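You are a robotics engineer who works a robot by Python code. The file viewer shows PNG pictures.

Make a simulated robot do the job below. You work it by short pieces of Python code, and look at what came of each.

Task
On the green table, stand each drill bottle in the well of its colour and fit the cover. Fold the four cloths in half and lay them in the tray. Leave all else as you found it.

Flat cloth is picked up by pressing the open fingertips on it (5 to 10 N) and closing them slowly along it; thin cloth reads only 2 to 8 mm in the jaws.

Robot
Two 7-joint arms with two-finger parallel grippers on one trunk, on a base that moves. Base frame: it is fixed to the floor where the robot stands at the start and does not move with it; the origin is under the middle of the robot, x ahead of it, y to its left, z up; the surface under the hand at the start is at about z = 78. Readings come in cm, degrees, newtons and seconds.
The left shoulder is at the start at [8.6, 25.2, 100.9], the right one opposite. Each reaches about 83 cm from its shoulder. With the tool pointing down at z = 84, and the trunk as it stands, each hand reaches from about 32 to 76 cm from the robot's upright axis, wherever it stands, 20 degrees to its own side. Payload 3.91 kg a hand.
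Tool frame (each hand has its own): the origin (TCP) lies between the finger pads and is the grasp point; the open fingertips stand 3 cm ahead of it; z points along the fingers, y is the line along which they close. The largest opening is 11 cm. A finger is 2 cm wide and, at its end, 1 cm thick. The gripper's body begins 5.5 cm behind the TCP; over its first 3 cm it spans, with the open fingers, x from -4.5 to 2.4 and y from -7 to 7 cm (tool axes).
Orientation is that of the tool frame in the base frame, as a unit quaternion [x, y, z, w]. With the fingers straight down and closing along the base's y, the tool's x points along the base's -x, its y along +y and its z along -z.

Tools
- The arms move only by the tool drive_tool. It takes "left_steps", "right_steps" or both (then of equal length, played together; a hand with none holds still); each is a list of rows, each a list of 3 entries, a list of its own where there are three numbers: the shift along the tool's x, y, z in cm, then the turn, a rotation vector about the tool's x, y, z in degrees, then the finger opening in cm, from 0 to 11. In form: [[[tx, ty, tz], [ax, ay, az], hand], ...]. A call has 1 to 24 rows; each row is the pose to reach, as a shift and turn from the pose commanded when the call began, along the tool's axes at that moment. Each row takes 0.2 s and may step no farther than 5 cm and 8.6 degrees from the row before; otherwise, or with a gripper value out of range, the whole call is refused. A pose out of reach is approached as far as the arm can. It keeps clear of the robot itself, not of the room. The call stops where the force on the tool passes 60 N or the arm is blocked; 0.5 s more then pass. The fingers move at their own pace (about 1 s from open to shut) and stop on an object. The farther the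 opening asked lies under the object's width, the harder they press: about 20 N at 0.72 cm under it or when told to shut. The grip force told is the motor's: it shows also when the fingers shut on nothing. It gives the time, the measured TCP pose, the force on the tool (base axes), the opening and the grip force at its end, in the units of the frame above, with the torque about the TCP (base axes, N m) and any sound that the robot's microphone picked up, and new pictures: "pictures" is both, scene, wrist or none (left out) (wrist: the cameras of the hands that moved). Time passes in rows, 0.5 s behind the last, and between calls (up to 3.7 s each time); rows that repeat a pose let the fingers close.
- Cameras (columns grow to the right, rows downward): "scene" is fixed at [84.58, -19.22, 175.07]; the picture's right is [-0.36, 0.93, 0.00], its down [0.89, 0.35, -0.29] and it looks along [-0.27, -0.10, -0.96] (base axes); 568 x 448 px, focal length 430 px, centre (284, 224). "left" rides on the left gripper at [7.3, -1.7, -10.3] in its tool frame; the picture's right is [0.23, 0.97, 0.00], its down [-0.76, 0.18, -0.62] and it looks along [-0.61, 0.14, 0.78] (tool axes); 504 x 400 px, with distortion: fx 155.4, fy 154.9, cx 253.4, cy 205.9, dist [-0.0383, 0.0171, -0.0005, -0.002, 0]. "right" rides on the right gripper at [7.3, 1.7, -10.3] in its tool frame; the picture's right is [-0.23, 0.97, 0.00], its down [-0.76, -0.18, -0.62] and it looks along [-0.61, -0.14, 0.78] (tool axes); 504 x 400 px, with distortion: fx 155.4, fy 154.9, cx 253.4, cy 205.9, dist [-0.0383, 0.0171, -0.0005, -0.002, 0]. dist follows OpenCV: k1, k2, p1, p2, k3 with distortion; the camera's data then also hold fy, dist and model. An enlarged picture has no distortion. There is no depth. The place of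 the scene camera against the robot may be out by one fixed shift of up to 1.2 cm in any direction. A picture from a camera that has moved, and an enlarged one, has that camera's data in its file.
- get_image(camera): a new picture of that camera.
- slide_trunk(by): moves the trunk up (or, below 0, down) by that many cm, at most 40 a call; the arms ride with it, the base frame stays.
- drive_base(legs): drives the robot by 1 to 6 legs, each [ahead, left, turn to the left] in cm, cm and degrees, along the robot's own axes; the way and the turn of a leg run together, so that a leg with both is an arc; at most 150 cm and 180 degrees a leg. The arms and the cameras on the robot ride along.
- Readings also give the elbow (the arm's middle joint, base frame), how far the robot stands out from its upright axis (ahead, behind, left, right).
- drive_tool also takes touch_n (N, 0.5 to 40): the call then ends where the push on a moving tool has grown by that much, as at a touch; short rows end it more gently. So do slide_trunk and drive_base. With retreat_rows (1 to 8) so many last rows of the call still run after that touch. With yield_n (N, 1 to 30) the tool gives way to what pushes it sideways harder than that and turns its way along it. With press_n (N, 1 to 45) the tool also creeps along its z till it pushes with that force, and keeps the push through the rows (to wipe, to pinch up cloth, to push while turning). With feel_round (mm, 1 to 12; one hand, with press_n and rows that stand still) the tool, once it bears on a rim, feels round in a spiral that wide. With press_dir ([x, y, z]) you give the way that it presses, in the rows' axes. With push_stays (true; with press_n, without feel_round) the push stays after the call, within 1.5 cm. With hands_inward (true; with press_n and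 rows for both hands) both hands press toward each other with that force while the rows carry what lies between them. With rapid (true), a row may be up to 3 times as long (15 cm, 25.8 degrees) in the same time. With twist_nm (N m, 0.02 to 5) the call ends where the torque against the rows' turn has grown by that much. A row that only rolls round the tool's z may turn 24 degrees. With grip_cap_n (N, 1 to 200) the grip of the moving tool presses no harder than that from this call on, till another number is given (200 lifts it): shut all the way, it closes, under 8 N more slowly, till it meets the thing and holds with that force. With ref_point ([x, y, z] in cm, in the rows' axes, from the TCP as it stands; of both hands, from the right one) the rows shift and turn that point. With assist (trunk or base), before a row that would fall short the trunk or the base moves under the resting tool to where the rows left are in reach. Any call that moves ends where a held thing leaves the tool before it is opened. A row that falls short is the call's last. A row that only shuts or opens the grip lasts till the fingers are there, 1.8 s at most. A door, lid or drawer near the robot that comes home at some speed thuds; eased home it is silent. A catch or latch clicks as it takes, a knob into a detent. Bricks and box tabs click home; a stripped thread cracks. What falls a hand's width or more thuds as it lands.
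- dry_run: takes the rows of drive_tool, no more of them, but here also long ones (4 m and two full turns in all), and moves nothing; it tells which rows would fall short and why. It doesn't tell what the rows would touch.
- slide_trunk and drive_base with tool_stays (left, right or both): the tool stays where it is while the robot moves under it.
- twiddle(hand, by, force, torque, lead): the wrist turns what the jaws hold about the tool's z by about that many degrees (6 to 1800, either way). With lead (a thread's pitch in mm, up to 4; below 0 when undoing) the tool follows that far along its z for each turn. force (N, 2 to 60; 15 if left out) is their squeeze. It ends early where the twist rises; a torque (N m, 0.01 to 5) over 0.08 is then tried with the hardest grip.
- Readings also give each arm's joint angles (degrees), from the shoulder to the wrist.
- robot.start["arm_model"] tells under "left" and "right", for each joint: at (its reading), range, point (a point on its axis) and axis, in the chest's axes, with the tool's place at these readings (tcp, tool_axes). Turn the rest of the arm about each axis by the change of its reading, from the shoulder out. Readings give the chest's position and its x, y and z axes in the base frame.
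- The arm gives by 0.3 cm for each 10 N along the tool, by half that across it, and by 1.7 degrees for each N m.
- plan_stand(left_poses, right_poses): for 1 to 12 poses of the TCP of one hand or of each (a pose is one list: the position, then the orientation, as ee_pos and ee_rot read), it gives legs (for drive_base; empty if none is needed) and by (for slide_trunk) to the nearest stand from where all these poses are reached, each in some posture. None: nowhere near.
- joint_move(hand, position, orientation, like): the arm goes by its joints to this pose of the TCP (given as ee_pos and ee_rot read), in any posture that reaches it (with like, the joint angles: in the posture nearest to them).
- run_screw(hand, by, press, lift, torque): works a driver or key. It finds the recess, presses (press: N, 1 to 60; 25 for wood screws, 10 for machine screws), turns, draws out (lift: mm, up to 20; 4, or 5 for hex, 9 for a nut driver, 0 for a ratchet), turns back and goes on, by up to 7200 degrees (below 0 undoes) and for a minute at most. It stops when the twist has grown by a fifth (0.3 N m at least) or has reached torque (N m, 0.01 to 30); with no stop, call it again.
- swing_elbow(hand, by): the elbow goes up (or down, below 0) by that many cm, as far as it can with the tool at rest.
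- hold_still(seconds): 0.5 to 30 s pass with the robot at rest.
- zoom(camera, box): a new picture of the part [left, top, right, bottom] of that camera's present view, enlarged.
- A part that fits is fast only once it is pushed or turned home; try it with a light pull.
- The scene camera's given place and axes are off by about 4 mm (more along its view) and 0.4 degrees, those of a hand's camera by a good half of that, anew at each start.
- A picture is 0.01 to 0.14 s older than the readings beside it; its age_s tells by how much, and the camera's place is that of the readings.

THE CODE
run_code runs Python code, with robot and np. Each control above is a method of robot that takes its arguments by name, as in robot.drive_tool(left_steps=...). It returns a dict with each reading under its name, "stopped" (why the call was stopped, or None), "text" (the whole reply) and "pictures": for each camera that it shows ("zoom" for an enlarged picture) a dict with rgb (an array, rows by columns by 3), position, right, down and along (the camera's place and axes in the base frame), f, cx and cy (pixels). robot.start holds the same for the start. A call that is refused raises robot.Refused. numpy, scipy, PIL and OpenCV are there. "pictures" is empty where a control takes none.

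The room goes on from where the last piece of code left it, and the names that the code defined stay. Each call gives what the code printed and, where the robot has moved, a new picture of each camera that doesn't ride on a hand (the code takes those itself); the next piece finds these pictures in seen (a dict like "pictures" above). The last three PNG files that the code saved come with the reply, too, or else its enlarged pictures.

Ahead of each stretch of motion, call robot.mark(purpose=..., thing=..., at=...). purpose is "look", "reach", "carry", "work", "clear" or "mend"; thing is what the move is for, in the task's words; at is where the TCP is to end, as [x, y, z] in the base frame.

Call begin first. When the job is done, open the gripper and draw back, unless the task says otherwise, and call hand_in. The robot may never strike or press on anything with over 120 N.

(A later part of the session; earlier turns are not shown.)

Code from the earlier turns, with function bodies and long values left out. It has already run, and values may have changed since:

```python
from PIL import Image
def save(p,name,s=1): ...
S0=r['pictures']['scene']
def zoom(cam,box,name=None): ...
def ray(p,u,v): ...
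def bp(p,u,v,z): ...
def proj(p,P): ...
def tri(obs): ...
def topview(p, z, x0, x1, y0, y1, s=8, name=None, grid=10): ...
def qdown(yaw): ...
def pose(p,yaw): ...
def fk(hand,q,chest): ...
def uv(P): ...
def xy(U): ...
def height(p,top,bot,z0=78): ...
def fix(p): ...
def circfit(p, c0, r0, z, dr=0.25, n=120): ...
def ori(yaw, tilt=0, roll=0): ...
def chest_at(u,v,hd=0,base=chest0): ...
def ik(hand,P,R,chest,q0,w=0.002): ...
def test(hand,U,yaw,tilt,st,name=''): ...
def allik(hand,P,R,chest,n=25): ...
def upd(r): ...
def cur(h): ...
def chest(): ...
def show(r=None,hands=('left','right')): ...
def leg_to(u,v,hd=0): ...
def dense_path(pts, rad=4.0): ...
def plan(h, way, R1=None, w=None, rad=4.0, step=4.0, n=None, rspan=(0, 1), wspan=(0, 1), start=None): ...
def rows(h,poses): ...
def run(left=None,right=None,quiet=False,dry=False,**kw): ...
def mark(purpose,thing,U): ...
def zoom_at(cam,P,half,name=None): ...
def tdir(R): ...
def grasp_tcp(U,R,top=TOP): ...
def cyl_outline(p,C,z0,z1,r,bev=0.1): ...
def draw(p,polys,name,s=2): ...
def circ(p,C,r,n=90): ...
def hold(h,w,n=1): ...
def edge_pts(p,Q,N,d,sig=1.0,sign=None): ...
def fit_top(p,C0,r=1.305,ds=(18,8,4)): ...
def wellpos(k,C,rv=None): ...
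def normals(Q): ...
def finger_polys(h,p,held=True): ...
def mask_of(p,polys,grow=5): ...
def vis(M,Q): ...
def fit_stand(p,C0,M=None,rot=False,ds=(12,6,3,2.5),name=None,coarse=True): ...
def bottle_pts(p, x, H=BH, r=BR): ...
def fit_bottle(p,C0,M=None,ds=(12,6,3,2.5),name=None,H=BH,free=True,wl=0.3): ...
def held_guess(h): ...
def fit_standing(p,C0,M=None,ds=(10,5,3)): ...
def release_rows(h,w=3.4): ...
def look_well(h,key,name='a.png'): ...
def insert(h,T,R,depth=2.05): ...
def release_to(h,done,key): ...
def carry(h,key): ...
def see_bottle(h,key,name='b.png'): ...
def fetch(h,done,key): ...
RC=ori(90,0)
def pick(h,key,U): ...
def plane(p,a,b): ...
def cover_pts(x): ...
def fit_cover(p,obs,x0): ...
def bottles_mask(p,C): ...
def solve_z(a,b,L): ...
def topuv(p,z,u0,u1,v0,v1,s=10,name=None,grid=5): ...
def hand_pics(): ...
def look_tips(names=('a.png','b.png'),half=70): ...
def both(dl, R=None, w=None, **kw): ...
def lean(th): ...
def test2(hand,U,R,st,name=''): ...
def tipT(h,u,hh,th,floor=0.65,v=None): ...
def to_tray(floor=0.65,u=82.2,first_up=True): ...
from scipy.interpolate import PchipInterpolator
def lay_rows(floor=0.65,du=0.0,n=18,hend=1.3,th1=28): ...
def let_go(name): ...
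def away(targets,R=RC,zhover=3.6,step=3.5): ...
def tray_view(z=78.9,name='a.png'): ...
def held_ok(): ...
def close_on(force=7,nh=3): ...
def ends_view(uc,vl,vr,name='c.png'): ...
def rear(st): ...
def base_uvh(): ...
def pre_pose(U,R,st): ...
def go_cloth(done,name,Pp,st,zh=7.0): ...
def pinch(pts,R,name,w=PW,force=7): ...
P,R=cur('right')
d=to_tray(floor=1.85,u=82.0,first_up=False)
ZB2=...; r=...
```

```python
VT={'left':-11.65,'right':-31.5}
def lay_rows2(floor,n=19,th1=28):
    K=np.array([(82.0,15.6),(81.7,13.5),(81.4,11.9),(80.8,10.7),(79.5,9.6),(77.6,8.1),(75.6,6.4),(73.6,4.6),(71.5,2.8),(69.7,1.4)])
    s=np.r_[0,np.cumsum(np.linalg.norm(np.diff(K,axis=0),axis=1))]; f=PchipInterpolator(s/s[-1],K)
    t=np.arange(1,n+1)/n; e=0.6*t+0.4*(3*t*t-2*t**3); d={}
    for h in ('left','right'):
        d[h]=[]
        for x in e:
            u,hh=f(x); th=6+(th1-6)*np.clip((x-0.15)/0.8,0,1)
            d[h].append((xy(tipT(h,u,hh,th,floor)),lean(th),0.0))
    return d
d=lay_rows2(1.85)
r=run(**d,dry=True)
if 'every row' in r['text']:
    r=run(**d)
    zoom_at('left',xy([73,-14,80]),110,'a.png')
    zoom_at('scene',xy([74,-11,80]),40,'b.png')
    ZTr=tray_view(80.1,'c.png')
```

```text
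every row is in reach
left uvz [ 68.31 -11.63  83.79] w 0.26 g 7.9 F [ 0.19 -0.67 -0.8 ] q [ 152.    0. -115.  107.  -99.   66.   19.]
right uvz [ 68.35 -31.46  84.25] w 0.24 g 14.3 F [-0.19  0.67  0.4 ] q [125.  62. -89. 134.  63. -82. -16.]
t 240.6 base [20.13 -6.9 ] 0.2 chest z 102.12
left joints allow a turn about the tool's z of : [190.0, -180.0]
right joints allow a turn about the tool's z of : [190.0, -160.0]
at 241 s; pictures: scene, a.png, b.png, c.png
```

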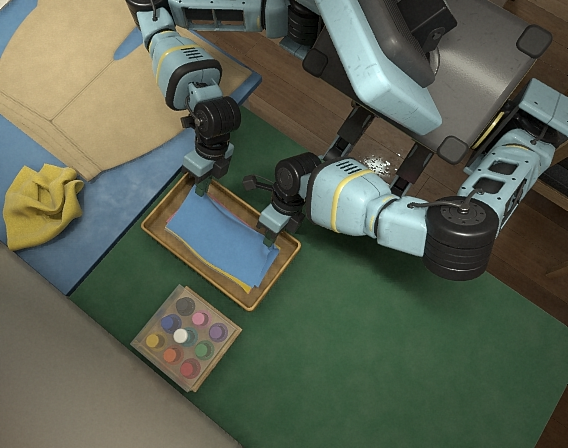

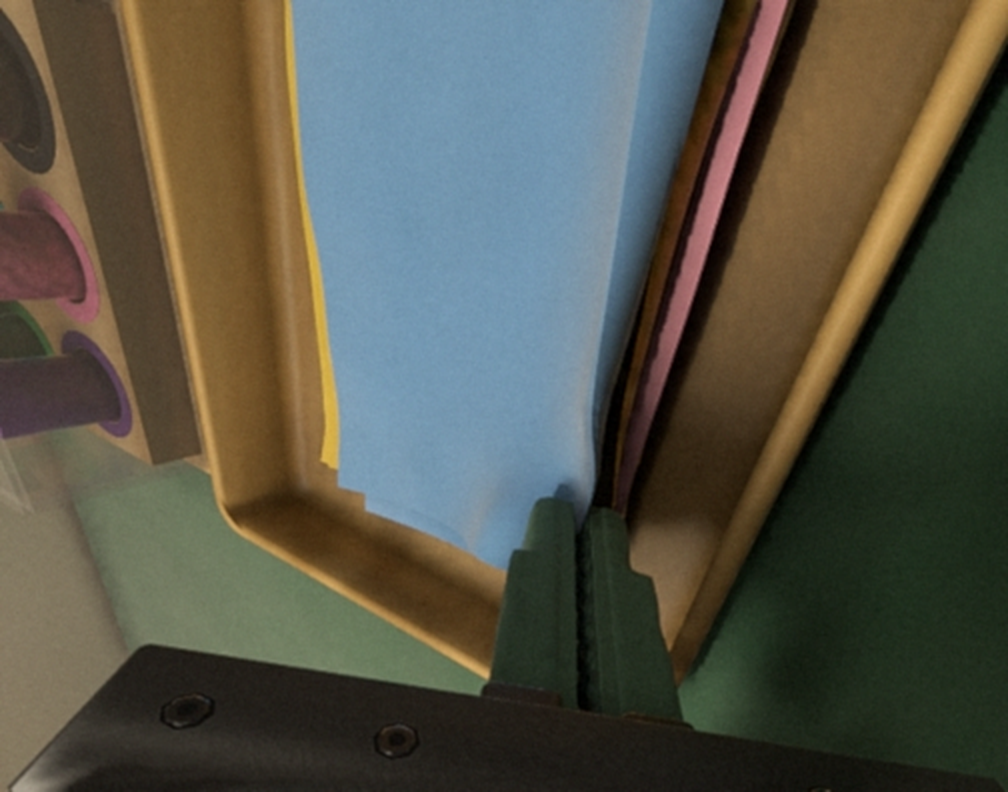

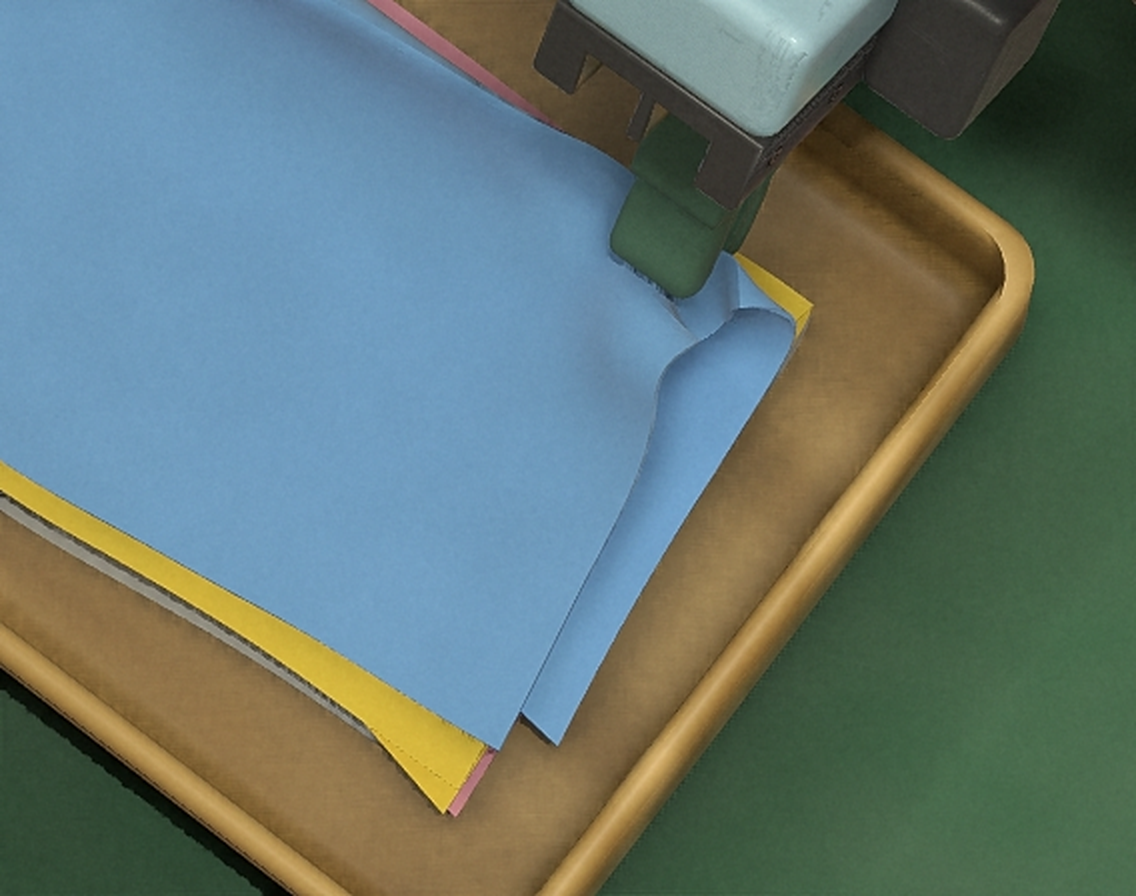

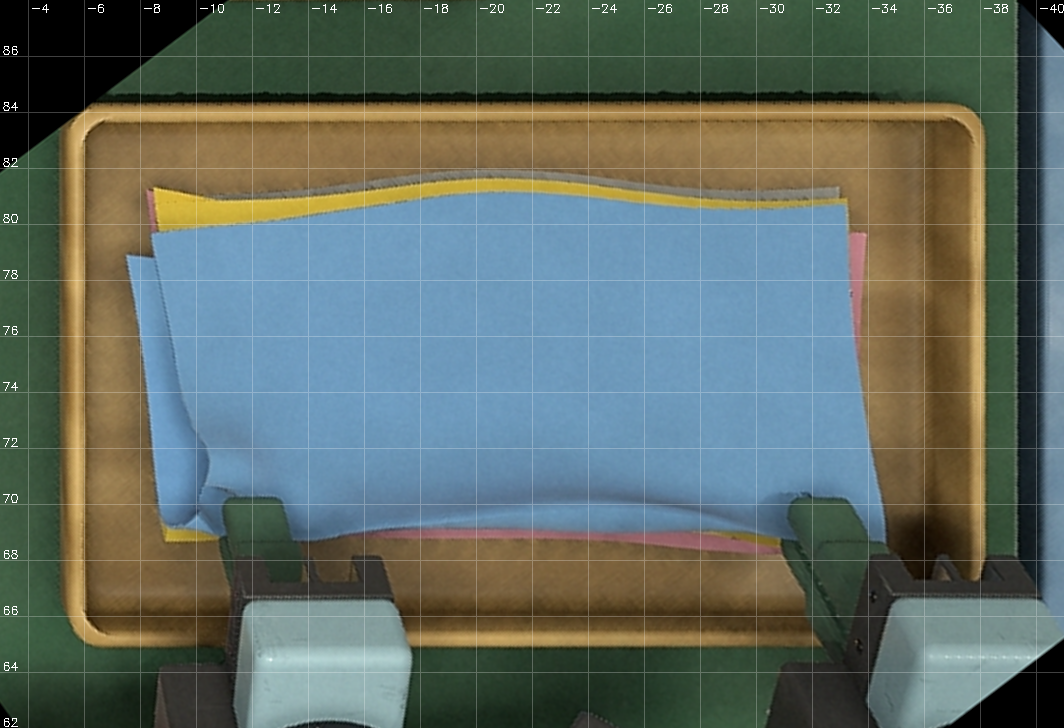

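```python
let_go('blue')
d={}
for h,dv in (('left',5),('right',0)):
    P,R0=cur(h);U=uv(P); a=U-5.5*tdir(R0)+[-0.6,0,0]
    d[h]=plan(h,[a,[64,U[1]+dv,96]],lean(12),8.0,rad=2,rspan=(0.3,1),wspan=(0.35,1),step=2.5,n=9)
r=run(**d,dry=True)
if 'every row' in r['text']:
    mark('clear','blue cloth',[64,-31.5,96])
    r=run(**d)
    zoom_at('scene',xy([74,-11,80]),40,'b.png')
    ZTr=tray_view(80.1,'c.png')
    zoom_at('left',xy([73,-12,80]),70,'a.png')
```

```text
every row is in reach
left uvz [63.99 -6.71 96.08] w 8.03 g 0.1 F [ 0.03 -0.1  -0.8 ] q [154.  15. -95. 108. -75.  85.   2.]
right uvz [ 63.99 -31.47  95.99] w 8.03 g 0.0 F [-0.12  0.07 -0.2 ] q [140.  58. -80. 127.  98. -99. -21.]
t 243.6 base [20.13 -6.9 ] 0.2 chest z 102.09
left joints allow a turn about the tool's z of : [170.0, -170.0]
right joints allow a turn about the tool's z of : [190.0, -150.0]
at 244 s; pictures: scene, b.png, c.png, a.png
```

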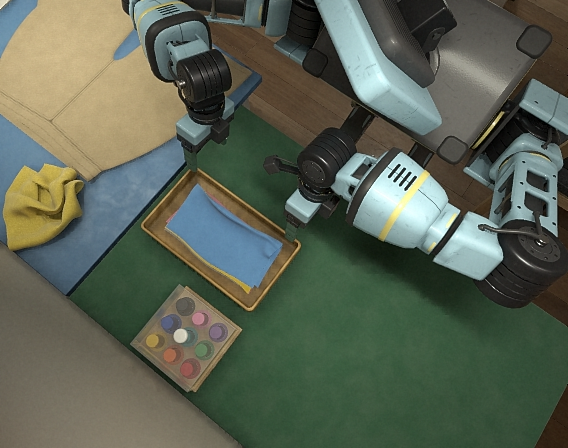

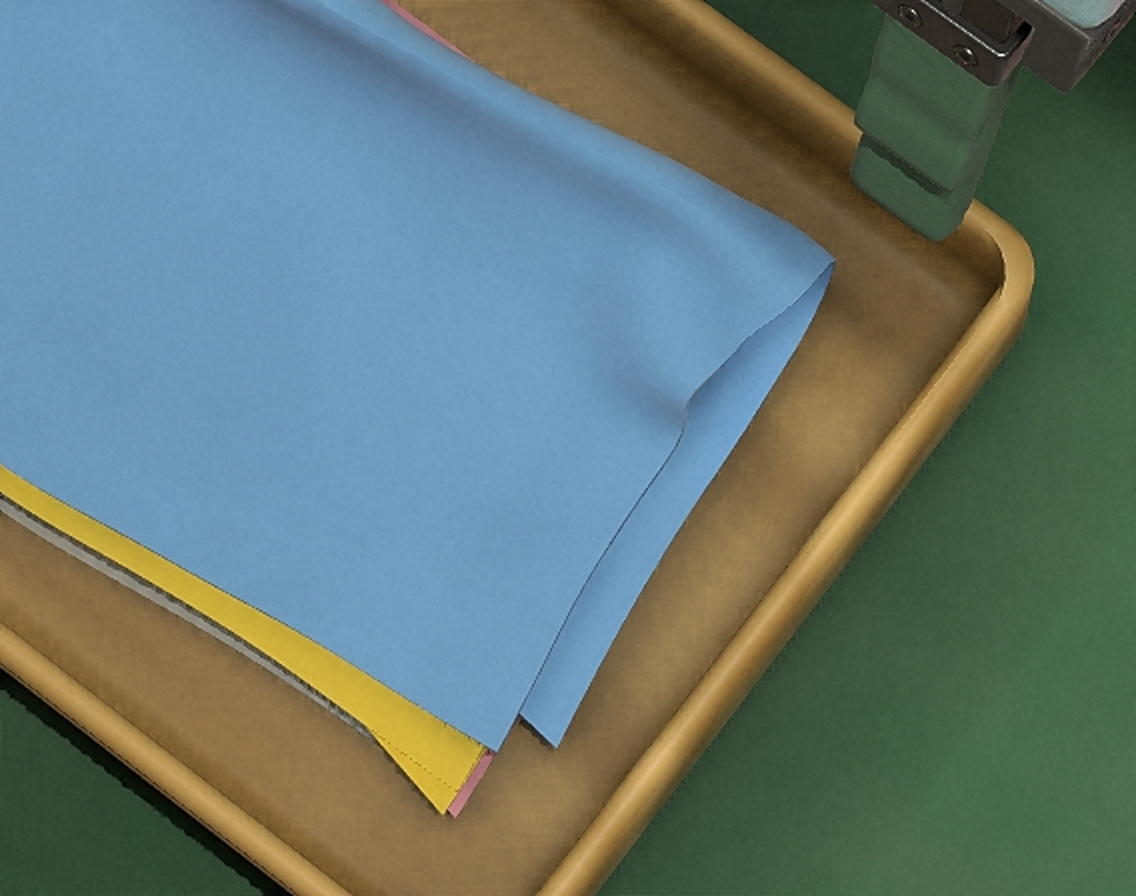

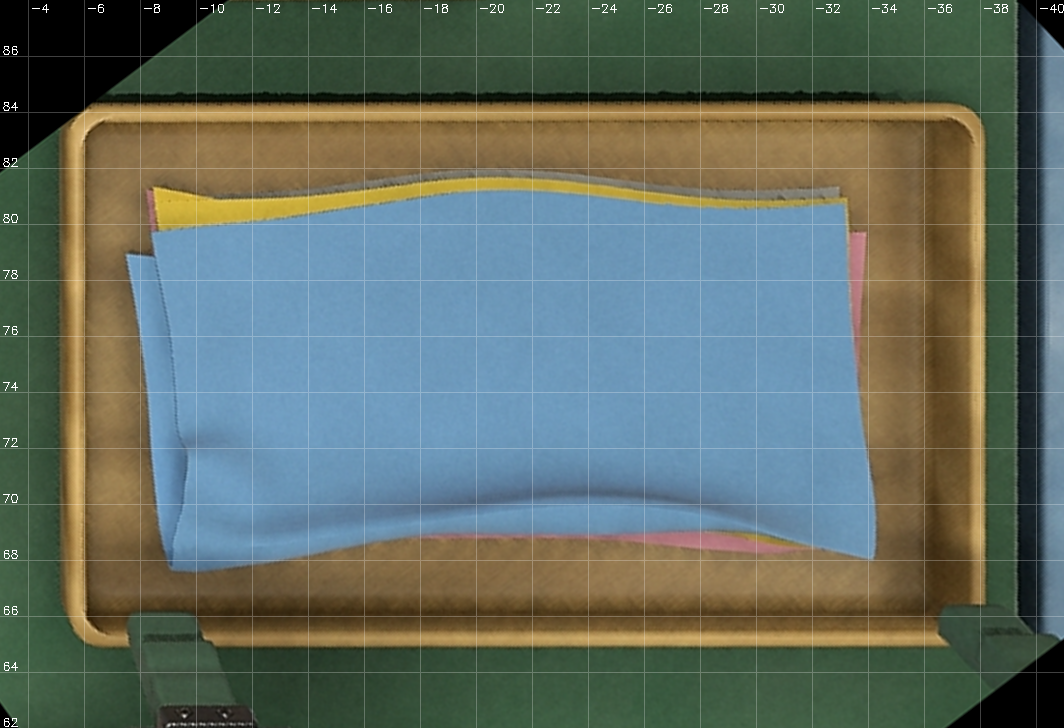

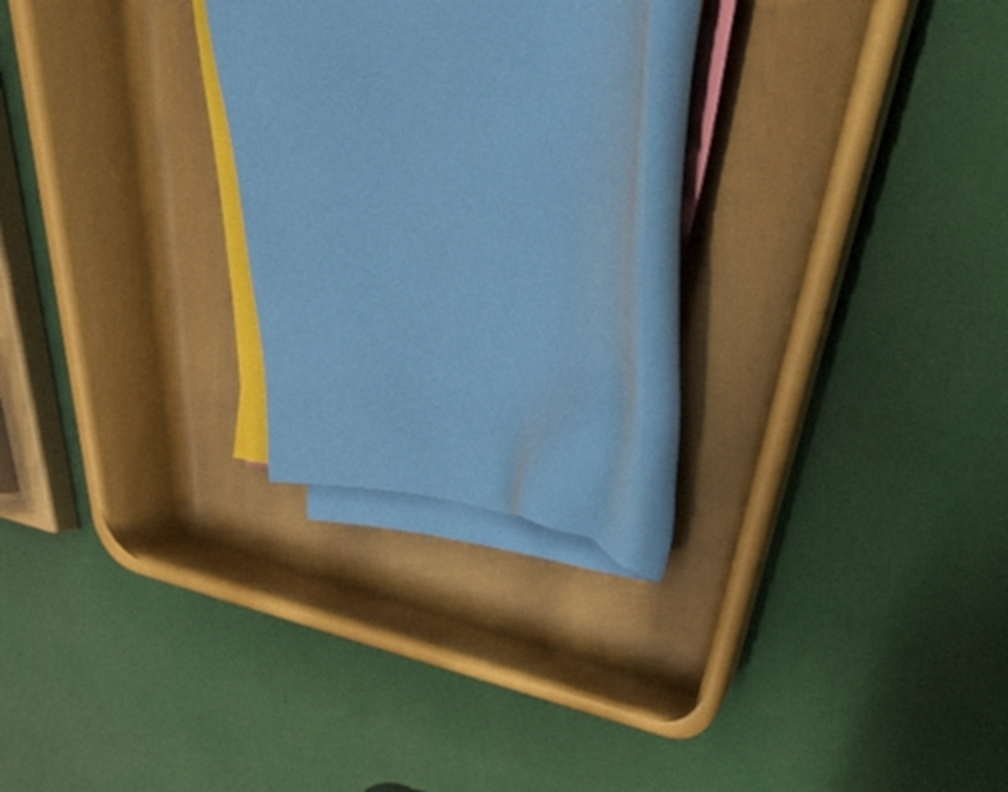

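```python
ZS=zoom_at('scene',xy([96,-12.6,82]),55,'a.png')
S=robot.get_image(camera='scene')['pictures']['scene']
Image.fromarray(np.hstack([S0['rgb'],S['rgb']])).save('b.png')
zoom_at('right',xy([74,-30,80]),60,'c.png')
show()
```

```text
left uvz [63.99 -6.71 96.08] w 8.03 g 0.1 F [ 0.03 -0.1  -0.8 ] q [154.  15. -95. 108. -75.  85.   2.]
right uvz [ 63.99 -31.47  95.99] w 8.03 g 0.0 F [-0.12  0.07 -0.2 ] q [140.  58. -80. 127.  98. -99. -21.]
t 243.6 base [20.13 -6.9 ] 0.2 chest z 102.09
at 244 s; pictures: a.png, b.png, c.png
```

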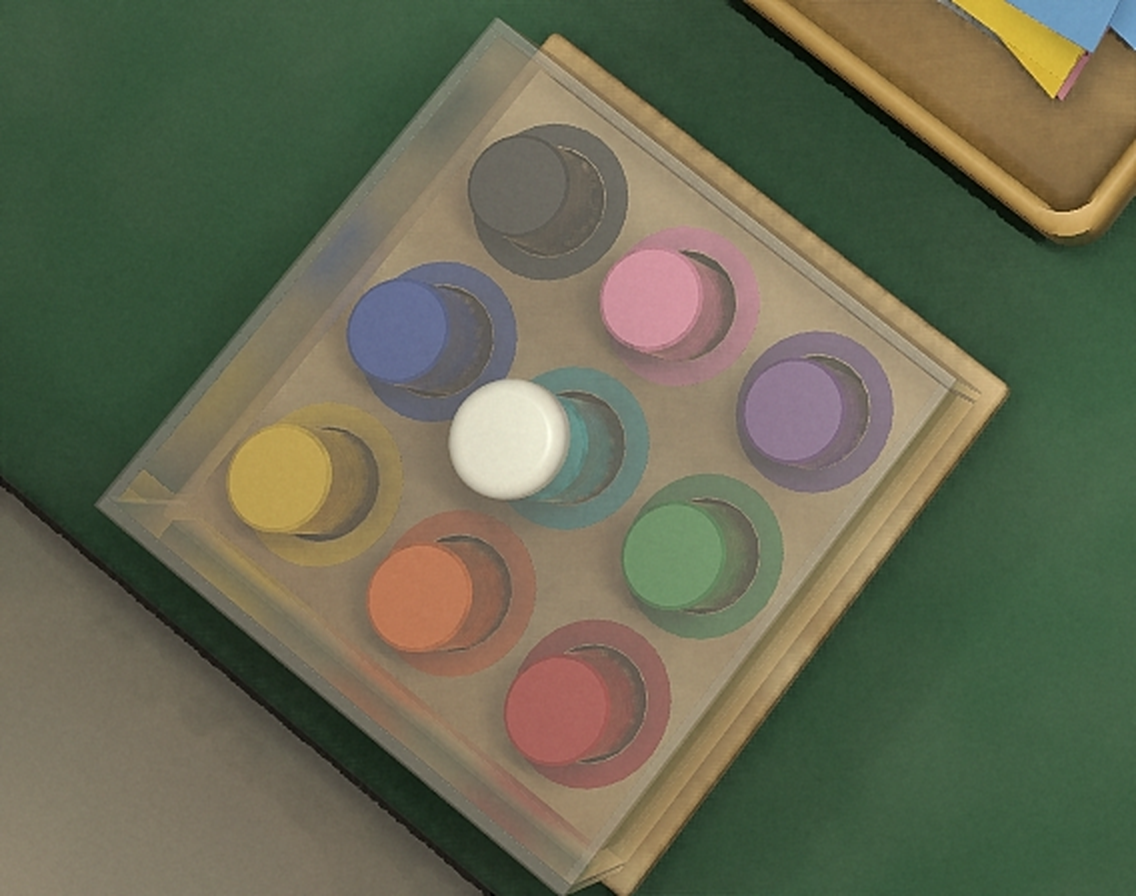

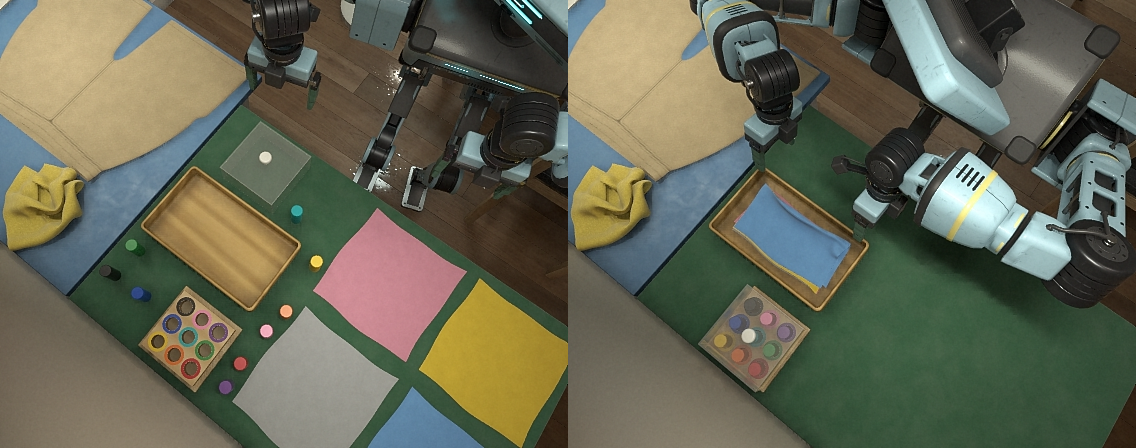

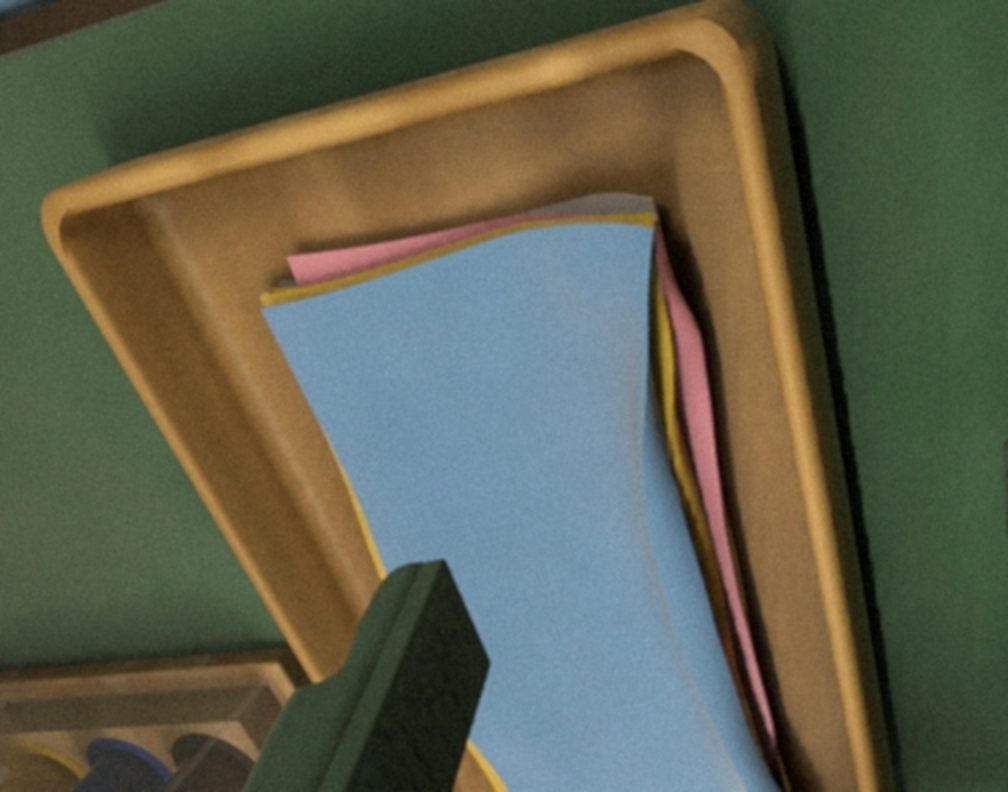

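Request:
hand_in()

```text
Handed in.
```

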